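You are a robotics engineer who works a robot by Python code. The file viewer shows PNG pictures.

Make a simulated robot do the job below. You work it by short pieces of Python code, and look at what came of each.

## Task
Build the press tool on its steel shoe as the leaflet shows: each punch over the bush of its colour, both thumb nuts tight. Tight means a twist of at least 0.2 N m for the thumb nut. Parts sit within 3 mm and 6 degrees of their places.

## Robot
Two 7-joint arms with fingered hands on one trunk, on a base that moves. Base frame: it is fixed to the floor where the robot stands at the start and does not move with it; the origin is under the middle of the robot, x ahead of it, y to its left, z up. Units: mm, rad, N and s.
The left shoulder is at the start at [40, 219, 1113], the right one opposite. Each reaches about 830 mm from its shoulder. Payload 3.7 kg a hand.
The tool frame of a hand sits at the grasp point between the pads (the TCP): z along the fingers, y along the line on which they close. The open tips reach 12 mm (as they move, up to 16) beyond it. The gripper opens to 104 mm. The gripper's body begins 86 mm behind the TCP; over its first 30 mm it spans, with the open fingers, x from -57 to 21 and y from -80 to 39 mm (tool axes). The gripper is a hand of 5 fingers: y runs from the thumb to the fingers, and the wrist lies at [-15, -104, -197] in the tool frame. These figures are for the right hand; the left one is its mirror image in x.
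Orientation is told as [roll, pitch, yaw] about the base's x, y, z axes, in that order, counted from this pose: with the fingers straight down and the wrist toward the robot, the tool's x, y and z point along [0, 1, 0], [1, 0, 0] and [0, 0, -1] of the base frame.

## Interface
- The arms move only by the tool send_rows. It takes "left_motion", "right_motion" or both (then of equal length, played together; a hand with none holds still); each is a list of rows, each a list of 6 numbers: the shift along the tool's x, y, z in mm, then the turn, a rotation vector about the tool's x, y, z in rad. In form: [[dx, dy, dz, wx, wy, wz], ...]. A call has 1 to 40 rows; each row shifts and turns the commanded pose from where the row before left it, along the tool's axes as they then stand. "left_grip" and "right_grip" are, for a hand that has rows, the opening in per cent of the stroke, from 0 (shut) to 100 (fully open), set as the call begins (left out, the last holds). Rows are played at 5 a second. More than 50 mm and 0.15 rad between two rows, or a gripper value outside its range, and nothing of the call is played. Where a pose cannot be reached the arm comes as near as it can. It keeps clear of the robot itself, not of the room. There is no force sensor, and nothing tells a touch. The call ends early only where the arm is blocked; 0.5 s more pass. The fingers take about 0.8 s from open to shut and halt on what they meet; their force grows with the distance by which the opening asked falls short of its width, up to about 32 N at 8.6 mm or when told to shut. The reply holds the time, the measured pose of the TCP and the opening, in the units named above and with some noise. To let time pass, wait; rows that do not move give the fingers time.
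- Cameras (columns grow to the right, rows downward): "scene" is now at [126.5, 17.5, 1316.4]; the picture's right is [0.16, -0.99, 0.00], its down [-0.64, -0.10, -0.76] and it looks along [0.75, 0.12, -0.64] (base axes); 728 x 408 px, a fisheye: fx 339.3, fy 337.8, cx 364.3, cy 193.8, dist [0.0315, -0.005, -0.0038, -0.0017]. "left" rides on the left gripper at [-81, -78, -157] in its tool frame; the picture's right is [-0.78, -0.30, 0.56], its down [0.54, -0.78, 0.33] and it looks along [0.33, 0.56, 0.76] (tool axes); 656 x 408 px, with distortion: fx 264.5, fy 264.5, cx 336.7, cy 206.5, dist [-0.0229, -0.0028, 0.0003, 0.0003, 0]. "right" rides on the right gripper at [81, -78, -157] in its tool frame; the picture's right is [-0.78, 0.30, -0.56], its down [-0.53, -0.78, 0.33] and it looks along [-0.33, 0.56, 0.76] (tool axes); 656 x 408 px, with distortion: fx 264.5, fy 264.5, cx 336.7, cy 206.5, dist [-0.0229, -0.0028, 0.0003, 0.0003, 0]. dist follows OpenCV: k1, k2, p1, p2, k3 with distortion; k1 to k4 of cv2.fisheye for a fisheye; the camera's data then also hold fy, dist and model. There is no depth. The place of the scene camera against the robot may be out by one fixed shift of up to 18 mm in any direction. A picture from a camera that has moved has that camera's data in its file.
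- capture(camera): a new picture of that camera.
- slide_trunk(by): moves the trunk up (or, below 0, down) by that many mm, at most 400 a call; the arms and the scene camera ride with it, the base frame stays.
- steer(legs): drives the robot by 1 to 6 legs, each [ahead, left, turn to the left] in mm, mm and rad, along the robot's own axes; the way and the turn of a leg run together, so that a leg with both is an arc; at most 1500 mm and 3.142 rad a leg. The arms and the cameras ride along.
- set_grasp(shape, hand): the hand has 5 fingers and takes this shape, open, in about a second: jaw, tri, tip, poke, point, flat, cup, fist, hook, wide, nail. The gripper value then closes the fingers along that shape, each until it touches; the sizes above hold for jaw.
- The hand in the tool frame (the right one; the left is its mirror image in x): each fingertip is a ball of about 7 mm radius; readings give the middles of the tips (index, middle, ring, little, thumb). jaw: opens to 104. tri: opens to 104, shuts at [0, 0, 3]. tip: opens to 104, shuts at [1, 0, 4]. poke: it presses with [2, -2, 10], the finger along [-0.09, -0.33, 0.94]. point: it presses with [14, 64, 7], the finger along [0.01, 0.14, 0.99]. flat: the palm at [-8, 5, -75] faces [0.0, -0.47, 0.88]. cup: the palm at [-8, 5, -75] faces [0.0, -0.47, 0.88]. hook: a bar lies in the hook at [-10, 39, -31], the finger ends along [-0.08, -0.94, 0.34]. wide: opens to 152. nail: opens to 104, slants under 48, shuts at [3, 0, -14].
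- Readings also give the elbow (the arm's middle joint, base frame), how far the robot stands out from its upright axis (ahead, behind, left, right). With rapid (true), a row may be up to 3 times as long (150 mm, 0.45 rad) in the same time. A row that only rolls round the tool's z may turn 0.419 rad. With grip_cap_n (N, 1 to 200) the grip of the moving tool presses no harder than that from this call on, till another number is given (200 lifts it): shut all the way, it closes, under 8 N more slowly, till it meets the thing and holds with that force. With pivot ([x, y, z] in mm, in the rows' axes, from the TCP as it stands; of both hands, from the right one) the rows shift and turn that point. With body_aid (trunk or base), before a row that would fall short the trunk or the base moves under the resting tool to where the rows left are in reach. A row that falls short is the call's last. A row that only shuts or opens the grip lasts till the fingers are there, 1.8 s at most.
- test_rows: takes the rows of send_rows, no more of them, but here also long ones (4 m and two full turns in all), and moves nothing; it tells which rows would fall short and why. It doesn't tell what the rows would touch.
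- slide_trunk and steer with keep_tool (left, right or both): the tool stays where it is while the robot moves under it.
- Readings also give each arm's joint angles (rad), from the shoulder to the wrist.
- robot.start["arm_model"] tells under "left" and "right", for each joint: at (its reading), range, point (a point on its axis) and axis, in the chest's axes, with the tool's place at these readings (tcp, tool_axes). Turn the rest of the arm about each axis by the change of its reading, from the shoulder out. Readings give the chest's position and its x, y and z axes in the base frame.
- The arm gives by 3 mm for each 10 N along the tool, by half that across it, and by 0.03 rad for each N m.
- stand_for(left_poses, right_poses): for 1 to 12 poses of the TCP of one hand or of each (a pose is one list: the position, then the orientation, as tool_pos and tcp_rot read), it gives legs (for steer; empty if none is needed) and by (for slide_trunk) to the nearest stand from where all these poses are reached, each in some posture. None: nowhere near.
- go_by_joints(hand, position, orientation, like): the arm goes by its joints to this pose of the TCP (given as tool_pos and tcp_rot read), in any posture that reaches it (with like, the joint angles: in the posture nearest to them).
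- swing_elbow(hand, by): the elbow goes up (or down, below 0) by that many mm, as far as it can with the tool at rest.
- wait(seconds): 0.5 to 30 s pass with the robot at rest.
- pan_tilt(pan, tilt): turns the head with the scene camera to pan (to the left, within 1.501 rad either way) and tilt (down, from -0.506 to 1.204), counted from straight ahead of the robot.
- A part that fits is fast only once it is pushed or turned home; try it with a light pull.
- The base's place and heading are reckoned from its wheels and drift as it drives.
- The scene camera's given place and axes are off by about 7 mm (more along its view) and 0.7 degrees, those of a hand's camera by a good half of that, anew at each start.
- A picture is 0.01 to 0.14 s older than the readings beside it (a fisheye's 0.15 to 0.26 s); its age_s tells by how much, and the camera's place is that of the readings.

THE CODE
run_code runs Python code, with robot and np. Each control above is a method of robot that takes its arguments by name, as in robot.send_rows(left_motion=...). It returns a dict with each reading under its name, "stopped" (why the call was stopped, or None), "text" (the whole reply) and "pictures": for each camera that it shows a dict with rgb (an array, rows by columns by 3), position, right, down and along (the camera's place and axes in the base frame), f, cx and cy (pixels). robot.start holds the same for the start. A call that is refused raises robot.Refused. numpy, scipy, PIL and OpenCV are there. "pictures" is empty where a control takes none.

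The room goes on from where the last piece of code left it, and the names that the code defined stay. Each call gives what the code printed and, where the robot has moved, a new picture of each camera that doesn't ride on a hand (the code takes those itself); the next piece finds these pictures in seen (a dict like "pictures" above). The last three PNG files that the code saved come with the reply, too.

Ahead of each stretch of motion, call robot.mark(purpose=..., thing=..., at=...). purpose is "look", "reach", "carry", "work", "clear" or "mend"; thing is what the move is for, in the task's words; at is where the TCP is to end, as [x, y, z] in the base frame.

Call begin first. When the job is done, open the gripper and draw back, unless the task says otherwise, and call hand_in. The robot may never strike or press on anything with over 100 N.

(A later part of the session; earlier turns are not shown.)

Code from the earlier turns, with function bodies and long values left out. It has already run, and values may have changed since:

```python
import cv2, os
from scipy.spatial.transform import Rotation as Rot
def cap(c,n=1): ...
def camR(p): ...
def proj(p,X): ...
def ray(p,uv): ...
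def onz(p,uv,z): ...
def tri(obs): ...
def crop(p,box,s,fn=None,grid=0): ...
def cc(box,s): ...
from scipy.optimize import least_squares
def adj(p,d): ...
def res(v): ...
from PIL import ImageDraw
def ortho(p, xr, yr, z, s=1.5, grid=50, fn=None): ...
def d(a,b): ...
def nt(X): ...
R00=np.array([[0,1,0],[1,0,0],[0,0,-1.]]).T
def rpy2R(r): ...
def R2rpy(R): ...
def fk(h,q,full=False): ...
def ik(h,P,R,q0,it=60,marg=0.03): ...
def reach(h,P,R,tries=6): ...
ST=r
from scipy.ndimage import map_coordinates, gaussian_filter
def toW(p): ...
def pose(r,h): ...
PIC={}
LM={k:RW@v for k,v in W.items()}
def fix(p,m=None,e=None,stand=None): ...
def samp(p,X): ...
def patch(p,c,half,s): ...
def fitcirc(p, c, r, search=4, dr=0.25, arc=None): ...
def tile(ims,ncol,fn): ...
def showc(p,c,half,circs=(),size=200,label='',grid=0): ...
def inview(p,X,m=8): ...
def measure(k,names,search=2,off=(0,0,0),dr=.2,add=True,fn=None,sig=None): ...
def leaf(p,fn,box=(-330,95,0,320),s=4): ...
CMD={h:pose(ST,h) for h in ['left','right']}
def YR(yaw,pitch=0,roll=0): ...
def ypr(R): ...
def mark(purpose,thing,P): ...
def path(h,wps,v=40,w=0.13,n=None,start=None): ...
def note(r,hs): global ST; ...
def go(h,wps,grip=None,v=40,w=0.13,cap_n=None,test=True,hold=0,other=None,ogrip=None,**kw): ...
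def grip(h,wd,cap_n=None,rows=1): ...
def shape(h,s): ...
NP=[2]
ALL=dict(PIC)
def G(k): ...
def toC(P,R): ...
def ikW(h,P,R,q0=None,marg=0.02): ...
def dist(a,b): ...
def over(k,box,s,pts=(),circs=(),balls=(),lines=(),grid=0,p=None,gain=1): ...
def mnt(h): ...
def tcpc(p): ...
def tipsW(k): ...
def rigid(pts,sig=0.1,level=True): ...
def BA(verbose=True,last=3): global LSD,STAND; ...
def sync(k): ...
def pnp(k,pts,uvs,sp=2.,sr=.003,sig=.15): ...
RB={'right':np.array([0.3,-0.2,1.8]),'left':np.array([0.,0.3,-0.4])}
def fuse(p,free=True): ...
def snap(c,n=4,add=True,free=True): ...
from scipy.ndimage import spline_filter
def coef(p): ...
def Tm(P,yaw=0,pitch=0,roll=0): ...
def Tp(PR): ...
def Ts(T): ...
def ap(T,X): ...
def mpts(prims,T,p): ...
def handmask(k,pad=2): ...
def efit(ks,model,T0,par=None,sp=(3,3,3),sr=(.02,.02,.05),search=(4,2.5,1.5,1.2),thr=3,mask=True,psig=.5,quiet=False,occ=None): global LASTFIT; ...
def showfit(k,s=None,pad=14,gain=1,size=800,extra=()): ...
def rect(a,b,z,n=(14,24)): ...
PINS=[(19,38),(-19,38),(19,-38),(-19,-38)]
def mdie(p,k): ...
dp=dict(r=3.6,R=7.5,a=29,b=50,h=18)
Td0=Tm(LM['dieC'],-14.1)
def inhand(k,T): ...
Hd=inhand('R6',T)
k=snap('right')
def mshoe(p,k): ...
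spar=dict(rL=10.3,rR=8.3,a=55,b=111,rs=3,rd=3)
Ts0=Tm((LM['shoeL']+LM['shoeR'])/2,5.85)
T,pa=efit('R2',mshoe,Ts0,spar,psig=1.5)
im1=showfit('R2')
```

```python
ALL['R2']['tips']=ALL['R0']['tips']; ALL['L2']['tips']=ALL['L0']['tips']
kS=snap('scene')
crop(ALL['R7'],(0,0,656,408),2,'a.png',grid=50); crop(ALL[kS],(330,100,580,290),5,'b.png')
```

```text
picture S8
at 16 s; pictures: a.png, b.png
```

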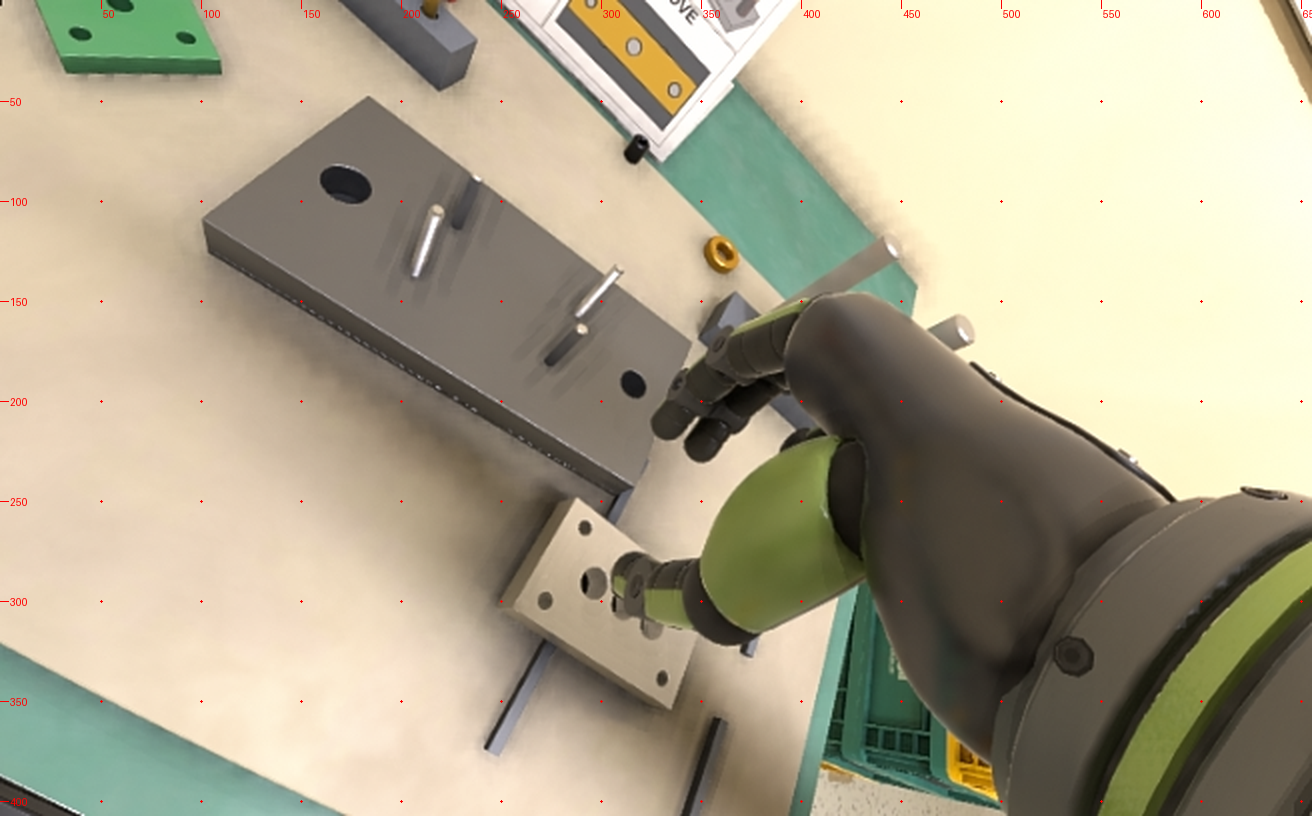

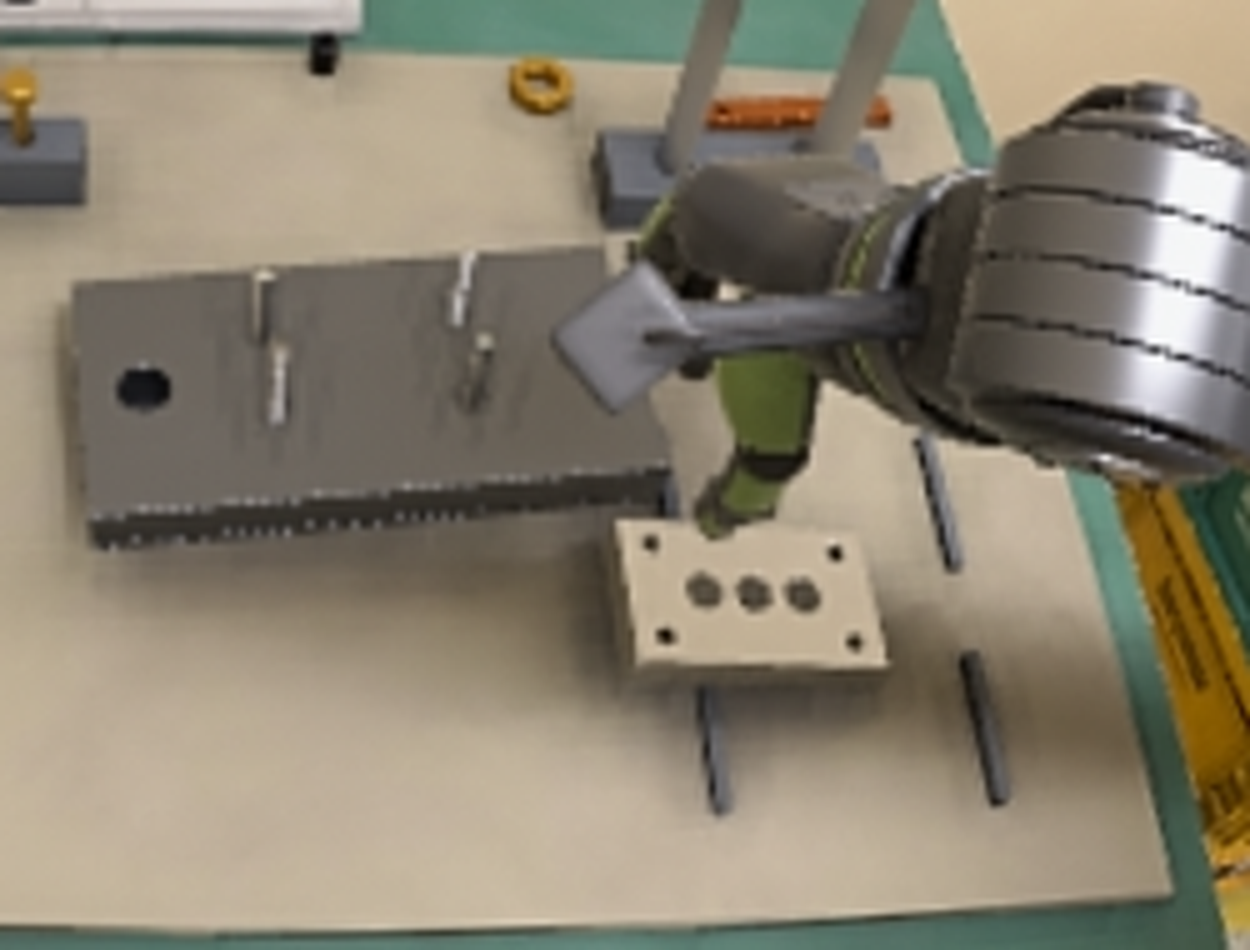

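```python
T,pa=efit('R2',mshoe,Ts0,spar,psig=1.5); 
g=G('R7')
def pnpT(k,obj,uv,T0):
    p=G(k)
    def un(v): T=T0.copy(); T[:3,3]+=v[:3]; T[:3,:3]=Rot.from_rotvec(v[3:]).as_matrix()@T0[:3,:3]; return T
    s=least_squares(lambda v:np.r_[(proj(p,ap(un(v),obj))-uv).ravel(),v[3:]*2],np.zeros(6)); return un(s.x)
uv=np.array([(585,527),(545,600),(662,678),(594,583),(576,498),(671,700)])/2-.25
T0=pnpT('R7',np.array([(19,38,0),(-19,38,0),(-19,-38,0),(0,20,0),(29,50,0),(-29,-50,0)]),uv,Tm((600,-440,884),-3)); print(Ts(T0))
dp=dict(r=3.64,R=7.5,a=28.9,b=49.9,h=18)
Td,_=efit('R7',mdie,T0,dp,psig=.1,sr=(.05,.05,.05)); im1=showfit('R7')
Td,_=efit(['R7','S8'],mdie,Td,dp,psig=.1,sr=(.05,.05,.05),search=(1.5,1.2)); im3=showfit('S8')
Tsh,spar=efit('R7',mshoe,Ts0,pa,psig=1,occ={'R7':[[(250,300),(288,247),(350,290),(335,356)]]}); im2=showfit('R7',size=1300); tile([im1,im3],2,'a.png'); im2.save('b.png')
print(ap(Td,[(x,y,-18) for x in (29,-29) for y in (50,-50)]))
tile([crop(ALL['R6'],(310,180,380,240),9),crop(ALL['R7'],(310,180,380,240),9),crop(ALL['R6'],(285,265,355,325),9),crop(ALL['R7'],(285,265,355,325),9)],2,'c.png')
```

```text
fit ['R2'] [ 706.66 -315.43  882.9 ] ypr [ 5.82 -0.19 -0.19] {'rL': 10.57, 'rR': 8.45, 'a': 55.02, 'b': 109.76, 'rs': 2.9, 'rd': 2.92} sd [0.11 0.06 0.47] [0.16 0.39 0.06] n [288] rms 0.20
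[ 609.54 -454.28  876.67] ypr [ 1.07 -3.56  5.22]
fit ['R7'] [ 607.66 -452.7   880.44] ypr [0.14 0.01 6.1 ] {'r': 3.6, 'R': 7.41, 'a': 28.92, 'b': 49.86, 'h': 17.98} sd [0.13 0.18 0.43] [0.2  0.24 0.1 ] n [222] rms 0.12
fit ['R7', 'S8'] [ 607.09 -451.86  882.88] ypr [ 0.27 -0.33  6.79] {'r': 3.56, 'R': 7.4, 'a': 28.79, 'b': 49.77, 'h': 17.92} sd [0.12 0.15 0.35] [0.18 0.24 0.09] n [221, 306] rms 0.28
fit ['R7'] [ 705.09 -314.23  882.99] ypr [5.7  0.   0.01] {'rL': 10.44, 'rR': 8.33, 'a': 54.99, 'b': 109.81, 'rs': 1.92, 'rd': 2.83} sd [0.14 0.05 0.2 ] [0.09 0.21 0.07] n [269] rms 0.19
[[ 635.91 -399.95  871.08]
 [ 636.45 -499.25  859.26]
 [ 577.91 -400.23  870.75]
 [ 578.45 -499.52  858.93]]
at 16 s; pictures: a.png, b.png, c.png
```

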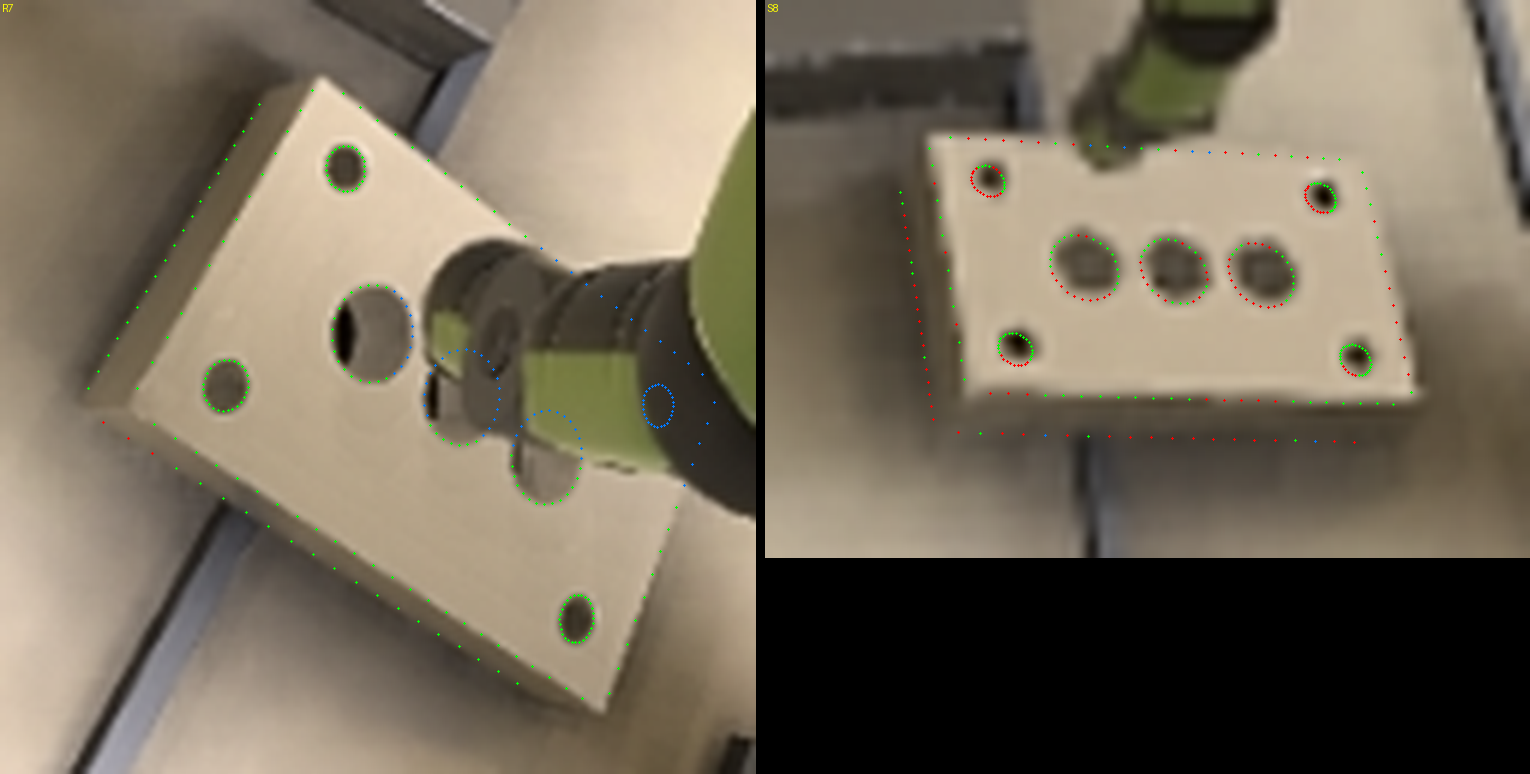

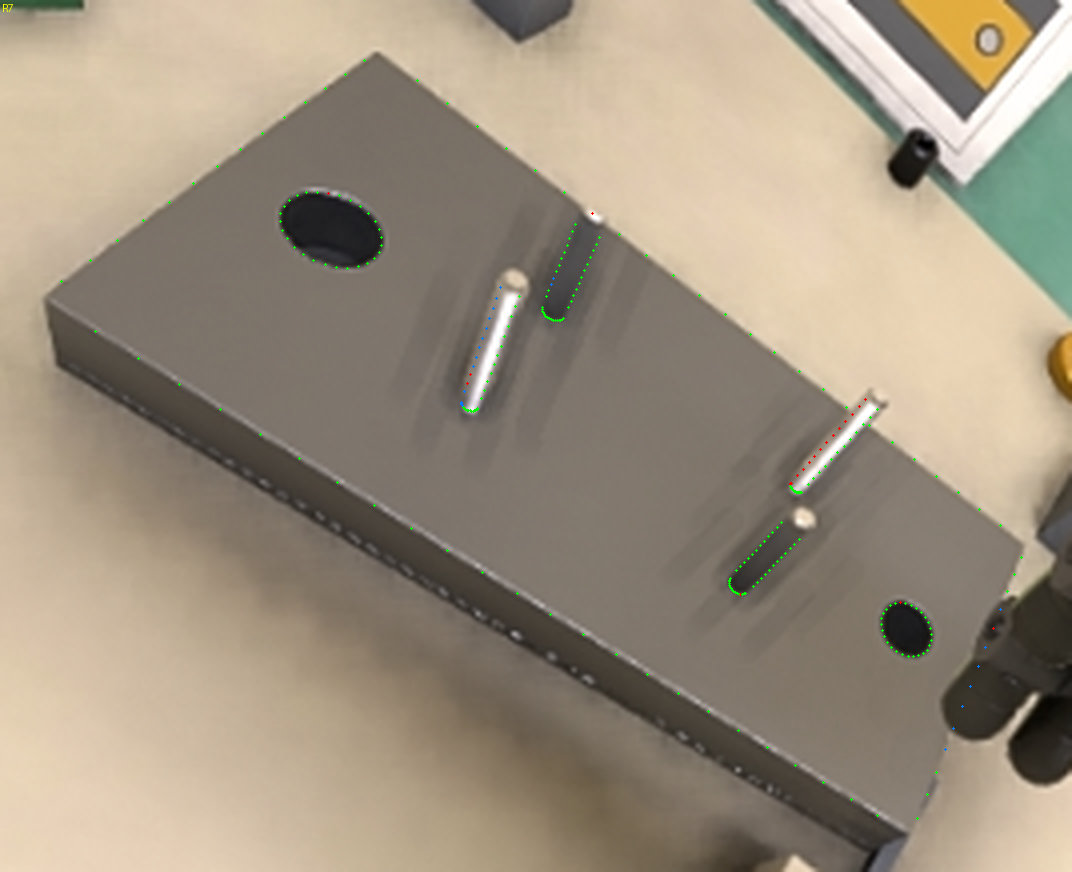

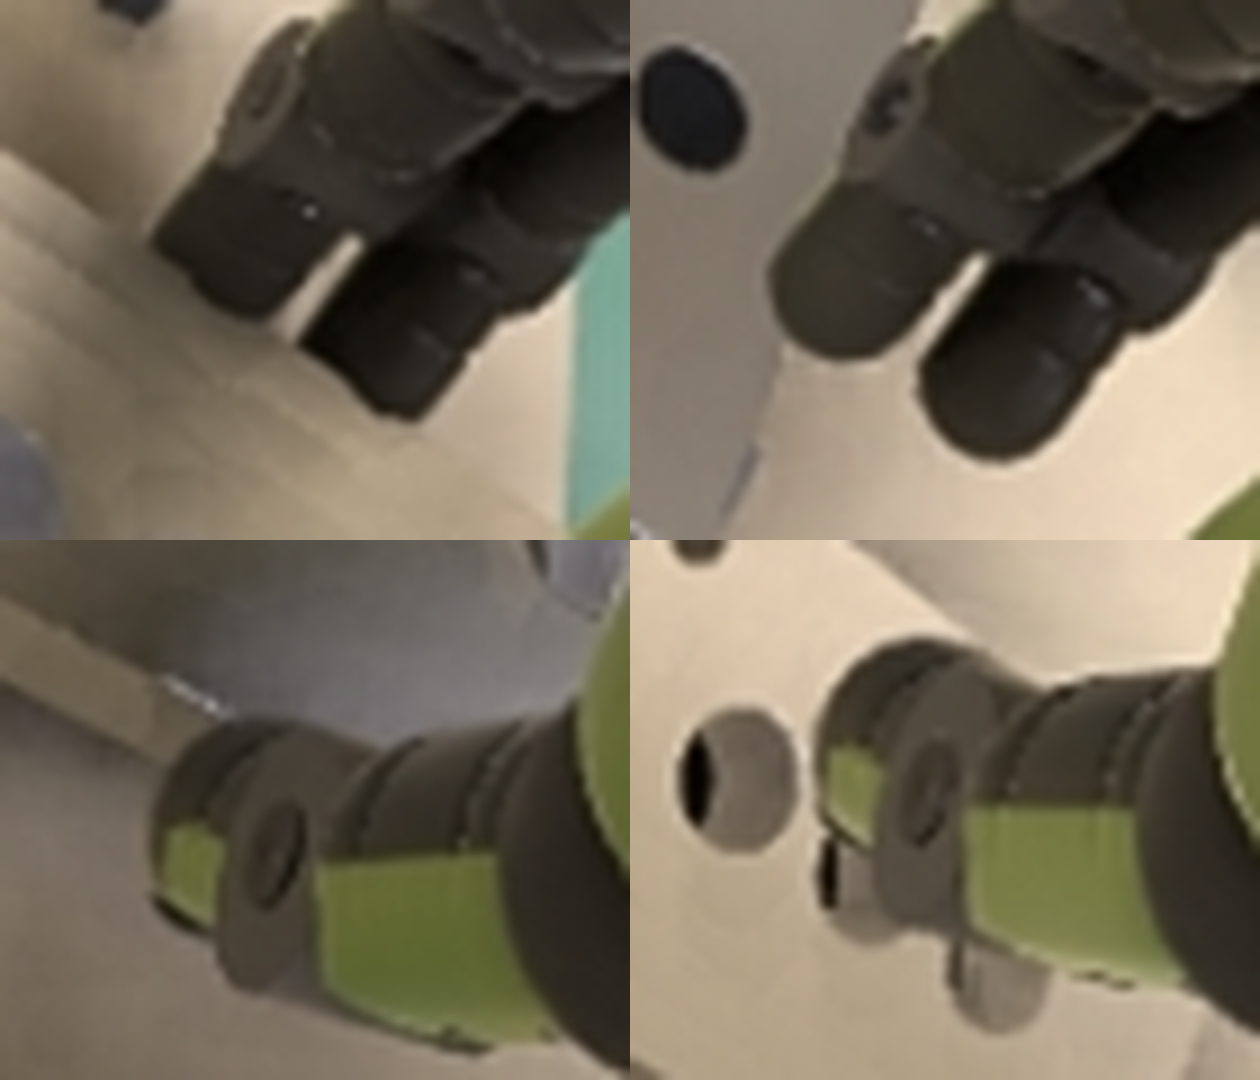

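```python
def tool(Tpart,off=(0,0,0),yaw=0):
    T=Tpart@Tm(off,yaw); return T[:3,3].copy(),T[:3,:3]@R00
def rel(k,PR):
    T=Tp(ALL[k]['cmd'])@np.linalg.inv(Tp(ALL[k]['fused']))@Tp(PR); return T[:3,3].copy(),T[:3,:3].copy()
Td,_=efit('R7',mdie,T0,dp,psig=.05,sr=(.05,.05,.05))
g=rel('R7',tool(Td,(0,0,-7))); up=rel('R7',tool(Td,(0,0,30))); print(g[0],ypr(g[1]))
mark('mend','die block',g[0])
go('right',[up,g],grip=74,v=25)
k=snap('right'); T,_=efit(k,mdie,Td,dp,psig=.05); 
def hs(H): return Ts(Tp(((0,0,0),R00))@H)
print('in hand',hs(inhand(k,T)))
over(k,(200,130,460,380),4).save('a.png')
```

```text
fit ['R7'] [ 607.67 -452.73  880.38] ypr [ 0.13 -0.    6.1 ] {'r': 3.62, 'R': 7.46, 'a': 28.91, 'b': 49.88, 'h': 17.99} sd [0.11 0.15 0.37] [0.19 0.24 0.09] n [222] rms 0.13
[ 607.38 -451.44  871.92] [0.22 0.01 6.15]
right at [ 606.92 -452.94  874.3 ] ypr [0.4  0.46 5.96] err [-0.46 -1.49  2.38] [-0.2   0.45  0.18] w 73.0 t 17.9 
   q [0.803, 1.173, -1.36, 2.274, 0.412, -1.068, 1.367] elbow [ 363. -739. 1137.] tips [[8.1, 42.7, 4.4], [-8.1, 44.6, 3.8], [-0.1, -44.2, 4.4]]
R9 cmd [ 607.38 -451.44  871.92] cam-cmd [-1.76 -1.64  2.17] [-0.    0.31  0.06] read-cmd [-0.76 -1.29  0.58] [-0.2   0.45  0.18]
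fit ['R9'] [ 608.17 -453.52  881.46] ypr [ 0.07 -0.14  6.14] {'r': 3.64, 'R': 7.51, 'a': 28.87, 'b': 49.9, 'h': 18.0} sd [0.13 0.06 0.25] [0.18 0.23 0.1 ] n [189] rms 0.18
in hand [ 1.42 -0.34  8.92] ypr [-0.18 -0.38  0.04]
at 18 s; pictures: scene, a.png
```

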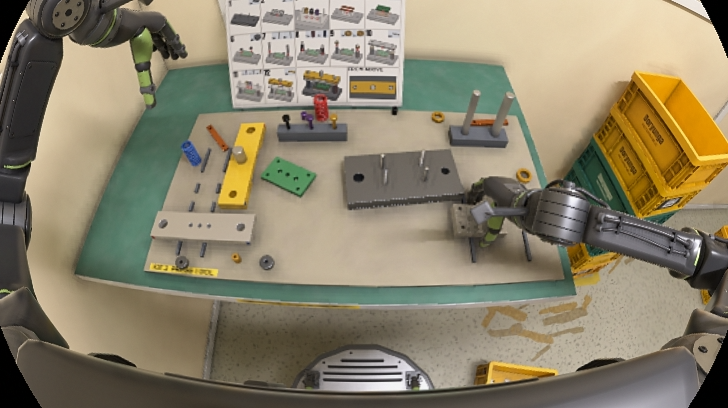

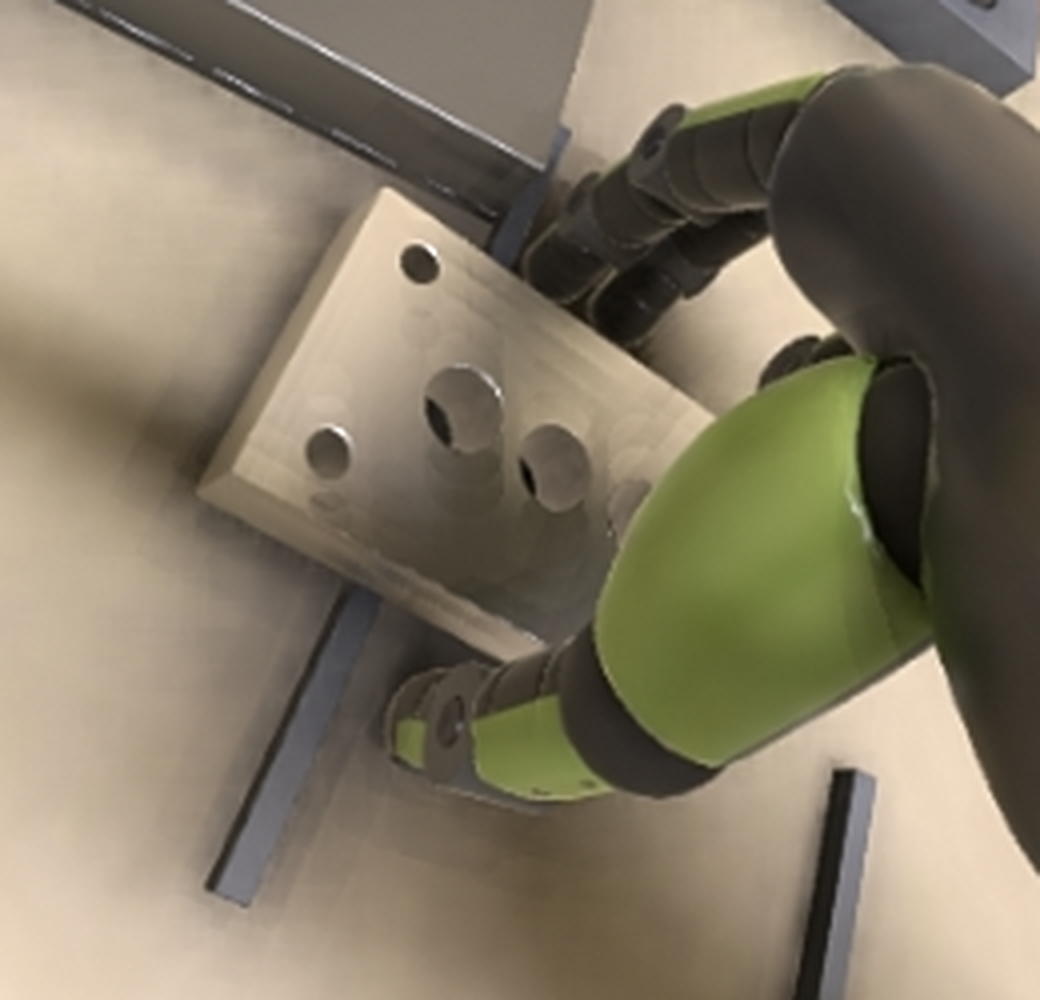

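```python
grip('right',0)
k=snap('right'); T,_=efit(k,mdie,T,dp,psig=.05); H0=inhand(k,T); print('in hand',hs(H0)); im1=over(k,(200,130,460,380),3)
mark('carry','die block',(706,-315,880))
go('right',[((607.4,-451.4,880),None),((607.4,-451,892),YR(0.5))],v=8,w=.05)
k=snap('right'); T,_=efit(k,mdie,Tp(ALL[k]['fused'])@H0,dp,psig=.05); H1=inhand(k,T); print('in hand',hs(H1))
tile([im1,over(k,(200,130,460,380),3)],2,'a.png')
```

```text
right at [ 606.7  -452.96  874.4 ] ypr [0.29 0.46 5.96] err [-0.68 -1.51  2.48] [-0.2   0.45  0.07] w 45.8 t 19.4 
   q [0.803, 1.173, -1.36, 2.276, 0.412, -1.07, 1.367] elbow [ 363. -739. 1137.] tips [[9.0, 32.2, 3.4], [-8.3, 32.2, 4.5], [-0.2, -34.3, 2.4]]
R10 cmd [ 607.38 -451.44  871.92] cam-cmd [-2.   -1.63  2.25] [0.02 0.31 0.03] read-cmd [-0.98 -1.31  0.68] [-0.2   0.45  0.07]
fit ['R10'] [ 608.34 -453.62  881.25] ypr [ 0.08 -0.22  6.16] {'r': 3.66, 'R': 7.5, 'a': 28.88, 'b': 49.91, 'h': 18.0} sd [0.14 0.06 0.27] [0.19 0.25 0.1 ] n [179] rms 0.16
in hand [ 1.72 -0.46  8.67] ypr [-0.12 -0.46  0.06]
right at [ 607.76 -452.2   895.7 ] ypr [ 0.69  0.34 -0.11] err [ 0.36 -1.2   3.7 ] [-0.12  0.34  0.19] w 43.5 t 20.7 
   q [0.864, 1.124, -1.349, 2.328, 0.443, -1.26, 1.314] elbow [ 380. -732. 1134.] tips [[9.0, 32.2, 3.4], [-8.3, 32.2, 4.5], [-0.2, -34.3, 2.4]]
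R11 cmd [ 607.4 -451.   892. ] cam-cmd [-1.2  -1.47  2.25] [-0.16  0.35  0.17] read-cmd [ 0.06 -1.    1.9 ] [-0.12  0.34  0.19]
fit ['R11'] [ 608.33 -452.19  901.2 ] ypr [ 0.46 -0.19 -0.39] {'r': 3.65, 'R': 7.51, 'a': 28.89, 'b': 49.91, 'h': 18.0} sd [0.13 0.08 0.24] [0.19 0.24 0.1 ] n [179] rms 0.16
in hand [ 1.18 -0.54  8.07] ypr [-0.14 -0.38 -0.31]
at 21 s; pictures: scene, a.png
```

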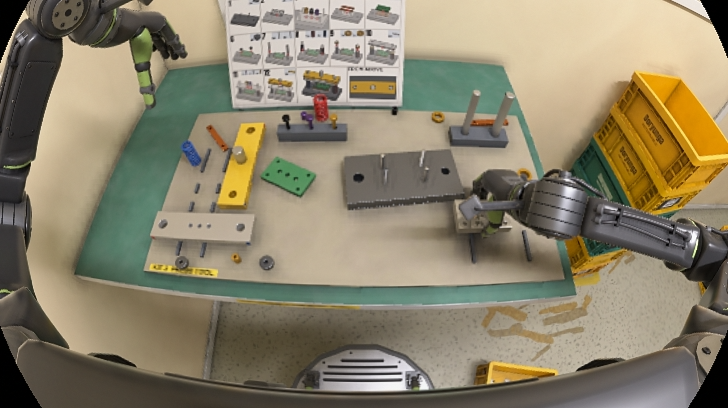

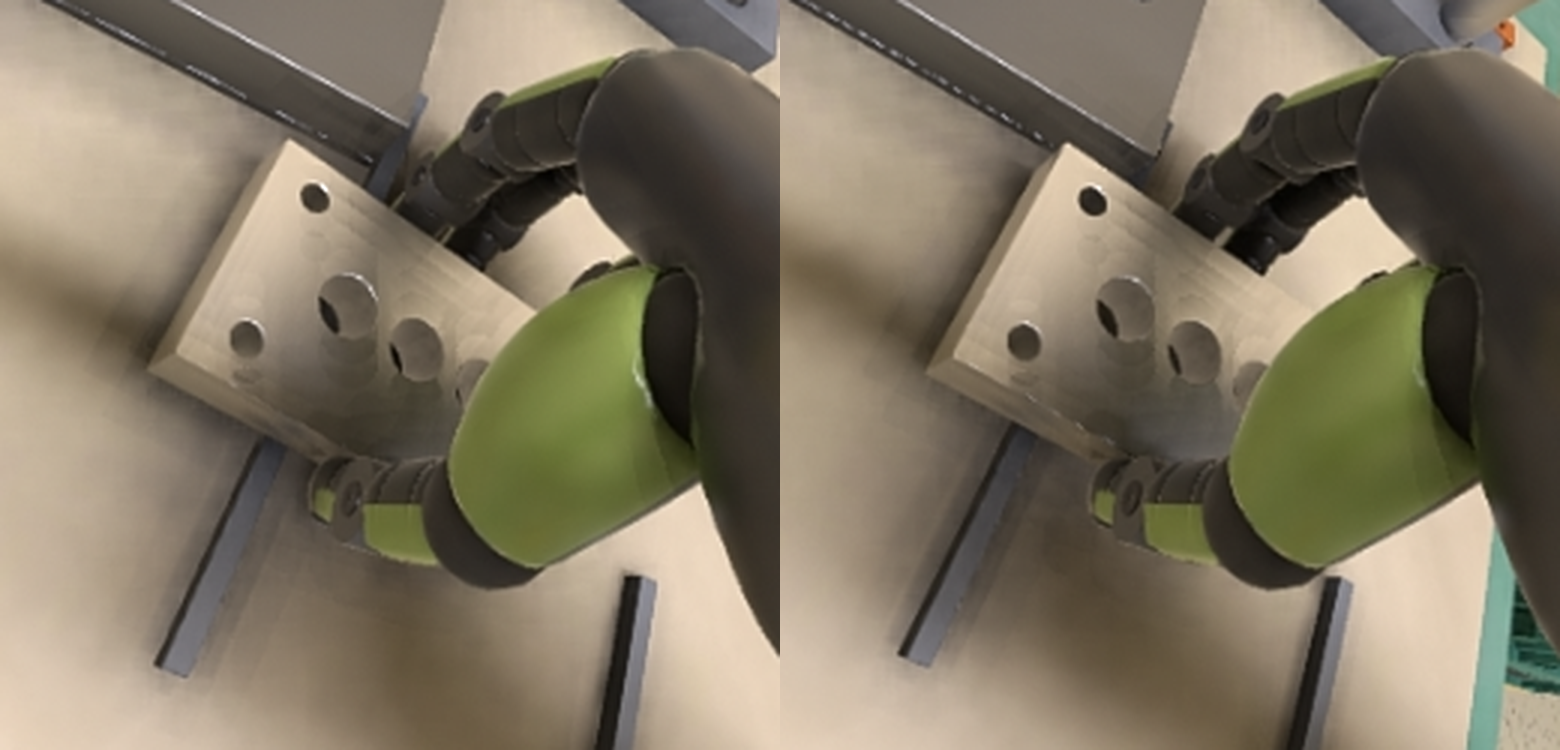

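```python
def handfor(Tpart,H): T=Tpart@np.linalg.inv(H); return T[:3,3].copy(),T[:3,:3].copy()
Tsh=Tm((705.8,-314.9,883.0),5.78); spar.update(rs=2.9,rd=2.9,a=55,b=109.8,rL=10.5,rR=8.4)
g=rel(k,handfor(Tsh@Tm((0,0,18+58)),H1)); print(g[0],ypr(g[1]))
go('right',[((612,-446,925),None),((650,-390,g[0][2]+2),YR(4)),g],v=24,w=.05)
k=snap('right'); T,_=efit(k,mdie,Tp(ALL[k]['fused'])@H1,dp,psig=.05); H2=inhand(k,T); print('in hand',hs(H2)); Td=T
def hull(k,T,pts,pad=0):
    uv=proj(G(k),ap(T,pts)); c=uv.mean(0); h=cv2.convexHull(uv.astype(np.float32))[:,0]; return h+(h-c)/np.linalg.norm(h-c,axis=1)[:,None]*pad
def box(a,b,z0,z1): return [(x,y,z) for x in (-a,a) for y in (-b,b) for z in (z0,z1)]
def mshoe2(p,k):
    m=[('c',(0,85,0),p['rL']),('c',(0,-85,0),p['rR'])]+rect(p['a'],p['b'],0)
    for x,y in [(19,38),(-19,-38)]: m+=[('y',(x,y),p['rd'],4,32),('c',(x,y,0),p['rd'],'near')]
    return m
T2,_=efit(k,mshoe2,Tsh,spar,psig=.05,sr=(.003,.003,.01),occ={k:[hull(k,Td,box(29,50,0,-18),3)]})
print('die in shoe',Ts(np.linalg.inv(T2)@Td))
showfit(k,size=1200,extra=[(ap(T2,(x,y,z)),3) for x,y in PINS for z in (0,50 if x*y<0 else 39)]).save('a.png')
```

```text
[ 704.84 -314.02  950.31] [5.83 0.19 0.37]
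right at [ 705.5  -314.92  953.  ] ypr [5.5  0.52 0.17] err [ 0.67 -0.9   2.69] [-0.23  0.31 -0.32] w 43.4 t 23.6 
   q [1.138, 0.602, -1.323, 1.979, 0.644, -1.466, 1.208] elbow [ 504. -620. 1120.] tips [[9.0, 32.2, 3.4], [-8.3, 32.2, 4.5], [0.3, -34.8, 3.5]]
R12 cmd [ 704.84 -314.02  950.31] cam-cmd [-1.16 -0.23  0.41] [-0.25  0.28 -0.33] read-cmd [ 0.37 -0.7   0.89] [-0.23  0.31 -0.32]
fit ['R12'] [ 705.92 -314.86  958.45] ypr [ 5.4  -0.04  0.08] {'r': 3.65, 'R': 7.5, 'a': 28.9, 'b': 49.9, 'h': 18.0} sd [0.14 0.08 0.25] [0.21 0.25 0.11] n [177] rms 0.17
in hand [ 1.15 -0.66  7.78] ypr [-0.25 -0.4  -0.18]
fit ['R12'] [ 706.04 -314.51  883.16] ypr [ 5.94 -0.03  0.01] {'rL': 10.51, 'rR': 8.4, 'a': 55.0, 'b': 109.79, 'rs': 2.9, 'rd': 2.9} sd [0.1  0.08 0.29] [0.13 0.16 0.06] n [78] rms 0.16
die in shoe [-0.1  -0.33 75.29] ypr [-0.54 -0.01  0.07]
at 24 s; pictures: scene, a.png
```

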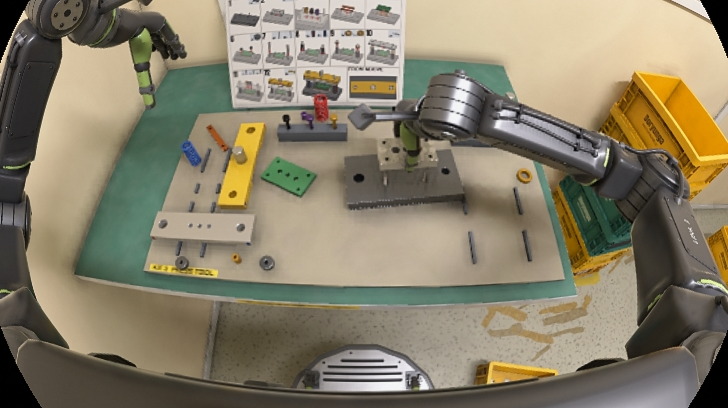

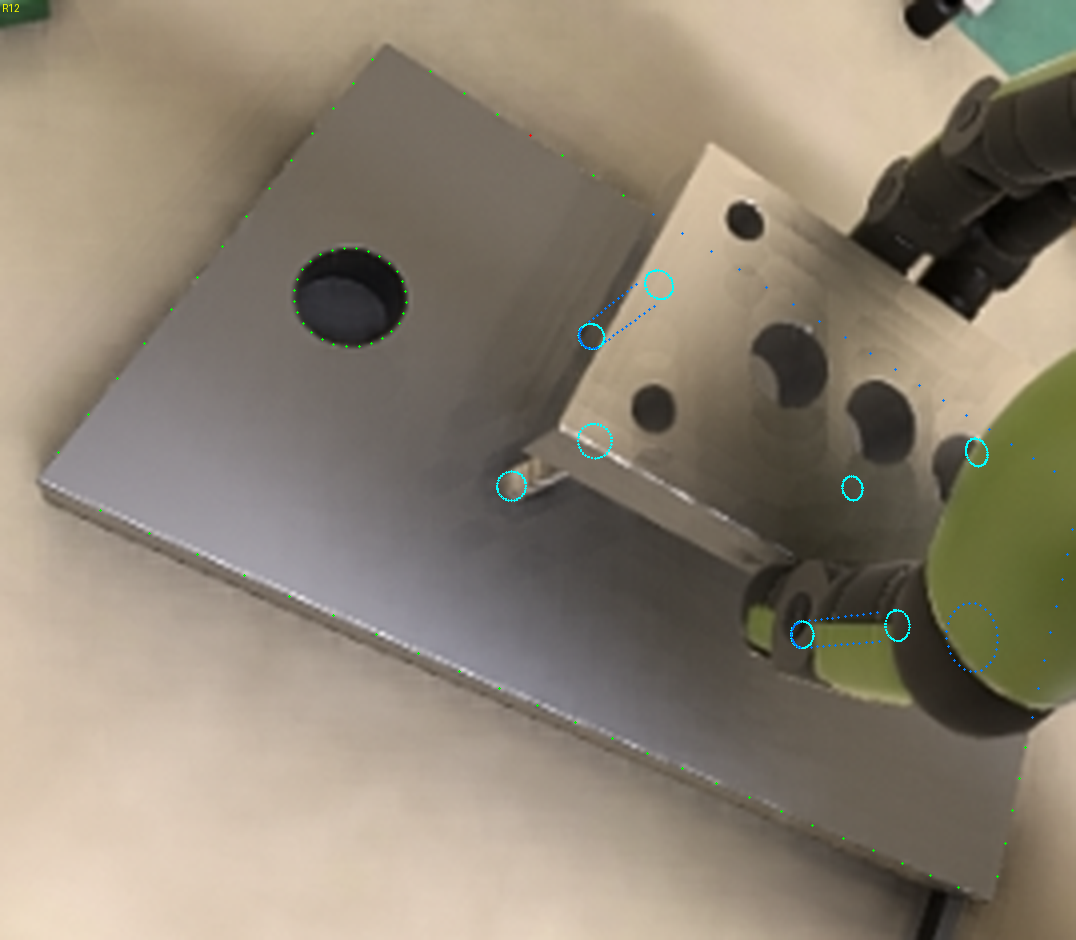

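```python
def chk_die():
    global H2,Td,T2,k
    k=snap('right'); Td,_=efit(k,mdie,Tp(ALL[k]['fused'])@H2,dp,psig=.05,quiet=True); H2=inhand(k,Td); print('in hand',hs(H2))
    T2,_=efit(k,mshoe2,Tsh,spar,psig=.05,sr=(.003,.003,.01),occ={k:[hull(k,Td,box(29,50,0,-18),3)]})
    print('die in shoe',Ts(np.linalg.inv(T2)@Td))
a=rel(k,handfor(T2@Tm((0,0,18+53)),H2)); b=rel(k,handfor(T2@Tm((0,0,18+43)),H2))
go('right',[a,b],v=5)
chk_die()
```

```text
right at [ 704.76 -315.69  938.7 ] ypr [6.48 0.52 0.17] err [-0.19 -2.03  2.67] [-0.17  0.31  0.11] w 43.4 t 24.5 
   q [1.112, 0.606, -1.337, 1.967, 0.62, -1.431, 1.196] elbow [ 505. -616. 1114.] tips [[9.0, 32.2, 3.4], [-8.3, 32.2, 4.5], [0.3, -34.8, 3.5]]
R13 cmd [ 704.95 -313.67  936.03] cam-cmd [ 0.52 -1.95  0.5 ] [-0.23  0.32 -0.03] read-cmd [-0.49 -1.83  0.87] [-0.17  0.31  0.11]
in hand [ 1.16 -0.68  7.71] ypr [-0.29 -0.35 -0.07]
fit ['R13'] [ 707.06 -314.37  882.99] ypr [ 5.8  -0.06  0.02] {'rL': 10.5, 'rR': 8.4, 'a': 55.0, 'b': 109.79, 'rs': 2.9, 'rd': 2.9} sd [0.09 0.07 0.23] [0.12 0.15 0.06] n [78] rms 0.14
die in shoe [-0.87 -0.78 61.12] ypr [0.3  0.08 0.12]
at 25 s; pictures: scene
```

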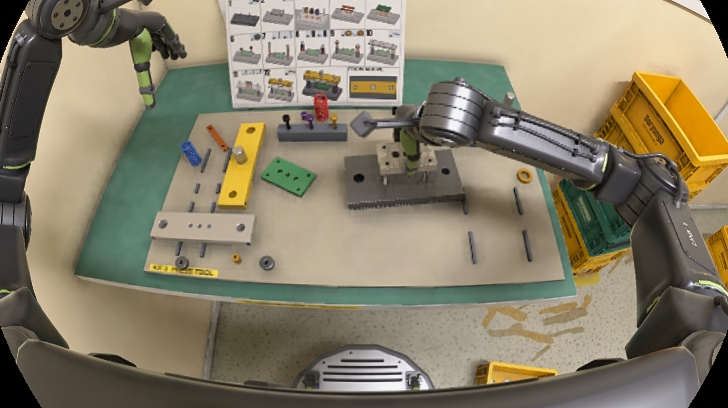

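```python
def nudge(h,d,yaw=0,about=None):
    P_,R_=CMD[h]; Rz=Rot.from_euler('z',yaw,degrees=True).as_matrix(); c=P_ if about is None else np.array(about)
    return c+Rz@(P_-c)+np.array(d,float),Rz@R_
go('right',[nudge('right',(.5,.55,-2),-.15),nudge('right',(.5,.55,-14),-.15)],v=5)
chk_die()
```

```text
right at [ 704.71 -313.95  926.2 ] ypr [6.42 0.52 0.17] err [-0.74 -0.83  4.17] [-0.17  0.31  0.2 ] w 43.3 t 25.7 
   q [1.086, 0.6, -1.349, 1.951, 0.588, -1.412, 1.203] elbow [ 502. -616. 1108.] tips [[9.0, 32.2, 3.4], [-8.3, 32.2, 4.5], [0.4, -33.8, 2.7]]
R14 cmd [ 705.45 -313.12  922.03] cam-cmd [-1.61 -0.84  2.2 ] [-0.23  0.38  0.  ] read-cmd [-1.04 -0.63  2.37] [-0.17  0.31  0.2 ]
in hand [ 1.17 -0.68  7.77] ypr [-0.32 -0.41 -0.13]
fit ['R14'] [ 706.84 -314.39  883.34] ypr [ 5.78 -0.04  0.02] {'rL': 10.5, 'rR': 8.4, 'a': 55.0, 'b': 109.8, 'rs': 2.9, 'rd': 2.9} sd [0.1  0.07 0.21] [0.11 0.15 0.06] n [79] rms 0.16
die in shoe [-0.75  0.4  47.71] ypr [0.18 0.02 0.06]
at 26 s; pictures: scene
```

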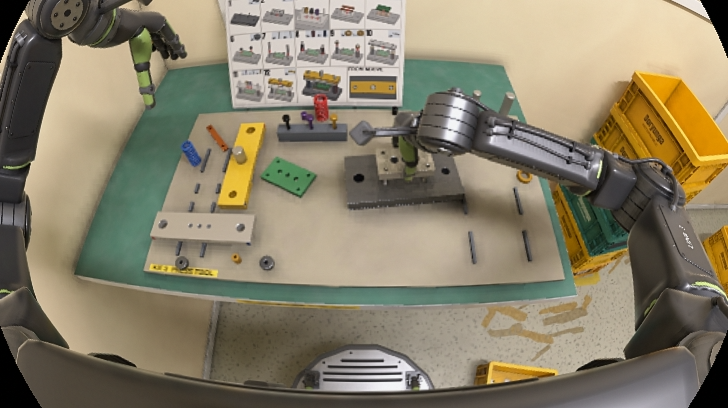

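```python
go('right',[nudge('right',(.4,-.2,-27))],v=7)
chk_die()
```

```text
right at [ 705.72 -314.9   898.1 ] ypr [6.19 0.57 0.06] err [-0.12 -1.58  3.07] [-0.29  0.35 -0.03] w 43.0 t 27.2 
   q [1.037, 0.593, -1.37, 1.915, 0.529, -1.363, 1.211] elbow [ 495. -618. 1094.] tips [[9.6, 31.7, 4.0], [-8.3, 32.2, 4.5], [0.3, -35.2, 2.9]]
R15 cmd [ 705.85 -313.32  895.03] cam-cmd [-1.92 -0.81  2.37] [-0.24  0.28 -0.04] read-cmd [-0.42 -1.38  1.27] [-0.29  0.35 -0.03]
in hand [ 1.09 -0.9   7.65] ypr [ 0.56 -0.7   1.63]
fit ['R15'] [ 706.64 -314.46  882.6 ] ypr [5.82 0.03 0.03] {'rL': 10.48, 'rR': 8.4, 'a': 54.99, 'b': 109.82, 'rs': 2.9, 'rd': 2.9} sd [0.09 0.07 0.17] [0.1  0.14 0.06] n [86] rms 0.20
die in shoe [-0.21 -0.24 21.04] ypr [ 0.93 -0.35  1.78]
at 27 s; pictures: scene
```

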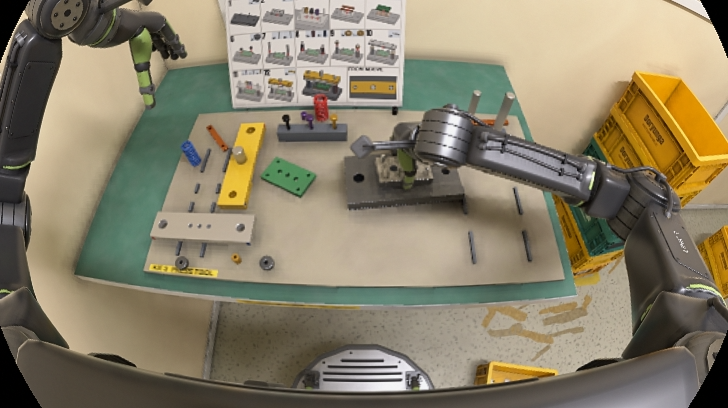

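```python
mark('clear','die block',(706,-314,965))
grip('right',70)
go('right',[nudge('right',(0,0,35)),((712,-314,965),YR(5))],v=30)
k=snap('right'); 
def mshoe3(p,k): return [('c',(0,85,0),10.5),('c',(0,-85,0),8.4)]+rect(55,109.8,0)
Td=Tsh@Tm((0,0,18))
def mdie2(p,k): return [('c',(0,y,0),7.5) for y in (-20,0,20)]+rect(28.9,49.9,0)+[('l',(-28.9,-49.9,-18),(-28.9,49.9,-18)),('l',(-28.9,49.9,-18),(28.9,49.9,-18))]
T2,_=efit(k,mshoe3,Tsh,sr=(.003,.003,.01),occ={k:[hull(k,Td,box(29,50,0,-18),3)]})
Td,_=efit(k,mdie2,T2@Tm((0,0,18)),sr=(.01,.01,.02)); print('die in shoe',Ts(np.linalg.inv(T2)@Td))
showfit(k,size=900,pad=40,extra=[(ap(T2,(x,y,z)),3) for x,y in PINS for z in (18,50 if x*y<0 else 39)]).save('a.png')
tile([over(kk,np.r_[proj(G(kk),LM[n])[0]-14,proj(G(kk),LM[n])[0]+14],10,gain=2 if n=='bushK' else 1) for n in ['bushK','bushP','bushG'] for kk in ['L0','L2','R0','R2','R7',k] if inview(G(kk),LM[n])],6,'b.png')
```

```text
right at [ 705.13 -313.69  899.  ] ypr [6.36 0.52 0.11] err [-0.71 -0.37  3.97] [-0.22  0.3   0.15] w 68.9 t 28.6 
   q [1.047, 0.597, -1.386, 1.913, 0.532, -1.351, 1.216] elbow [ 495. -617. 1099.] tips [[7.8, 41.9, 3.6], [-9.5, 41.9, 4.2], [0.2, -42.6, 2.4]]
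right at [ 711.52 -313.9   968.8 ] ypr [ 4.81  0.17 -0.  ] err [-0.48  0.1   3.8 ] [-0.01  0.17 -0.19] w 68.9 t 29.8 
   q [1.173, 0.59, -1.312, 1.965, 0.672, -1.487, 1.204] elbow [ 515. -616. 1128.] tips [[7.8, 41.9, 3.6], [-9.5, 41.9, 4.2], [0.2, -42.6, 2.4]]
R16 cmd [ 712. -314.  965.] cam-cmd [-0.39  0.56  1.27] [ 0.11  0.12 -0.31] read-cmd [-0.78  0.3   2.  ] [-0.01  0.17 -0.19]
fit ['R16'] [ 706.14 -314.89  883.59] ypr [ 5.86  0.05 -0.11] {} sd [0.08 0.07 0.25] [0.13 0.15 0.06] n [91] rms 0.16
fit ['R16'] [ 705.64 -314.38  902.22] ypr [ 6.62 -0.13  0.07] {} sd [0.1  0.08 0.3 ] [0.25 0.29 0.12] n [175] rms 0.18
die in shoe [-0.45  0.52 18.63] ypr [ 0.76 -0.18  0.18]
at 30 s; pictures: scene, a.png, b.png
```

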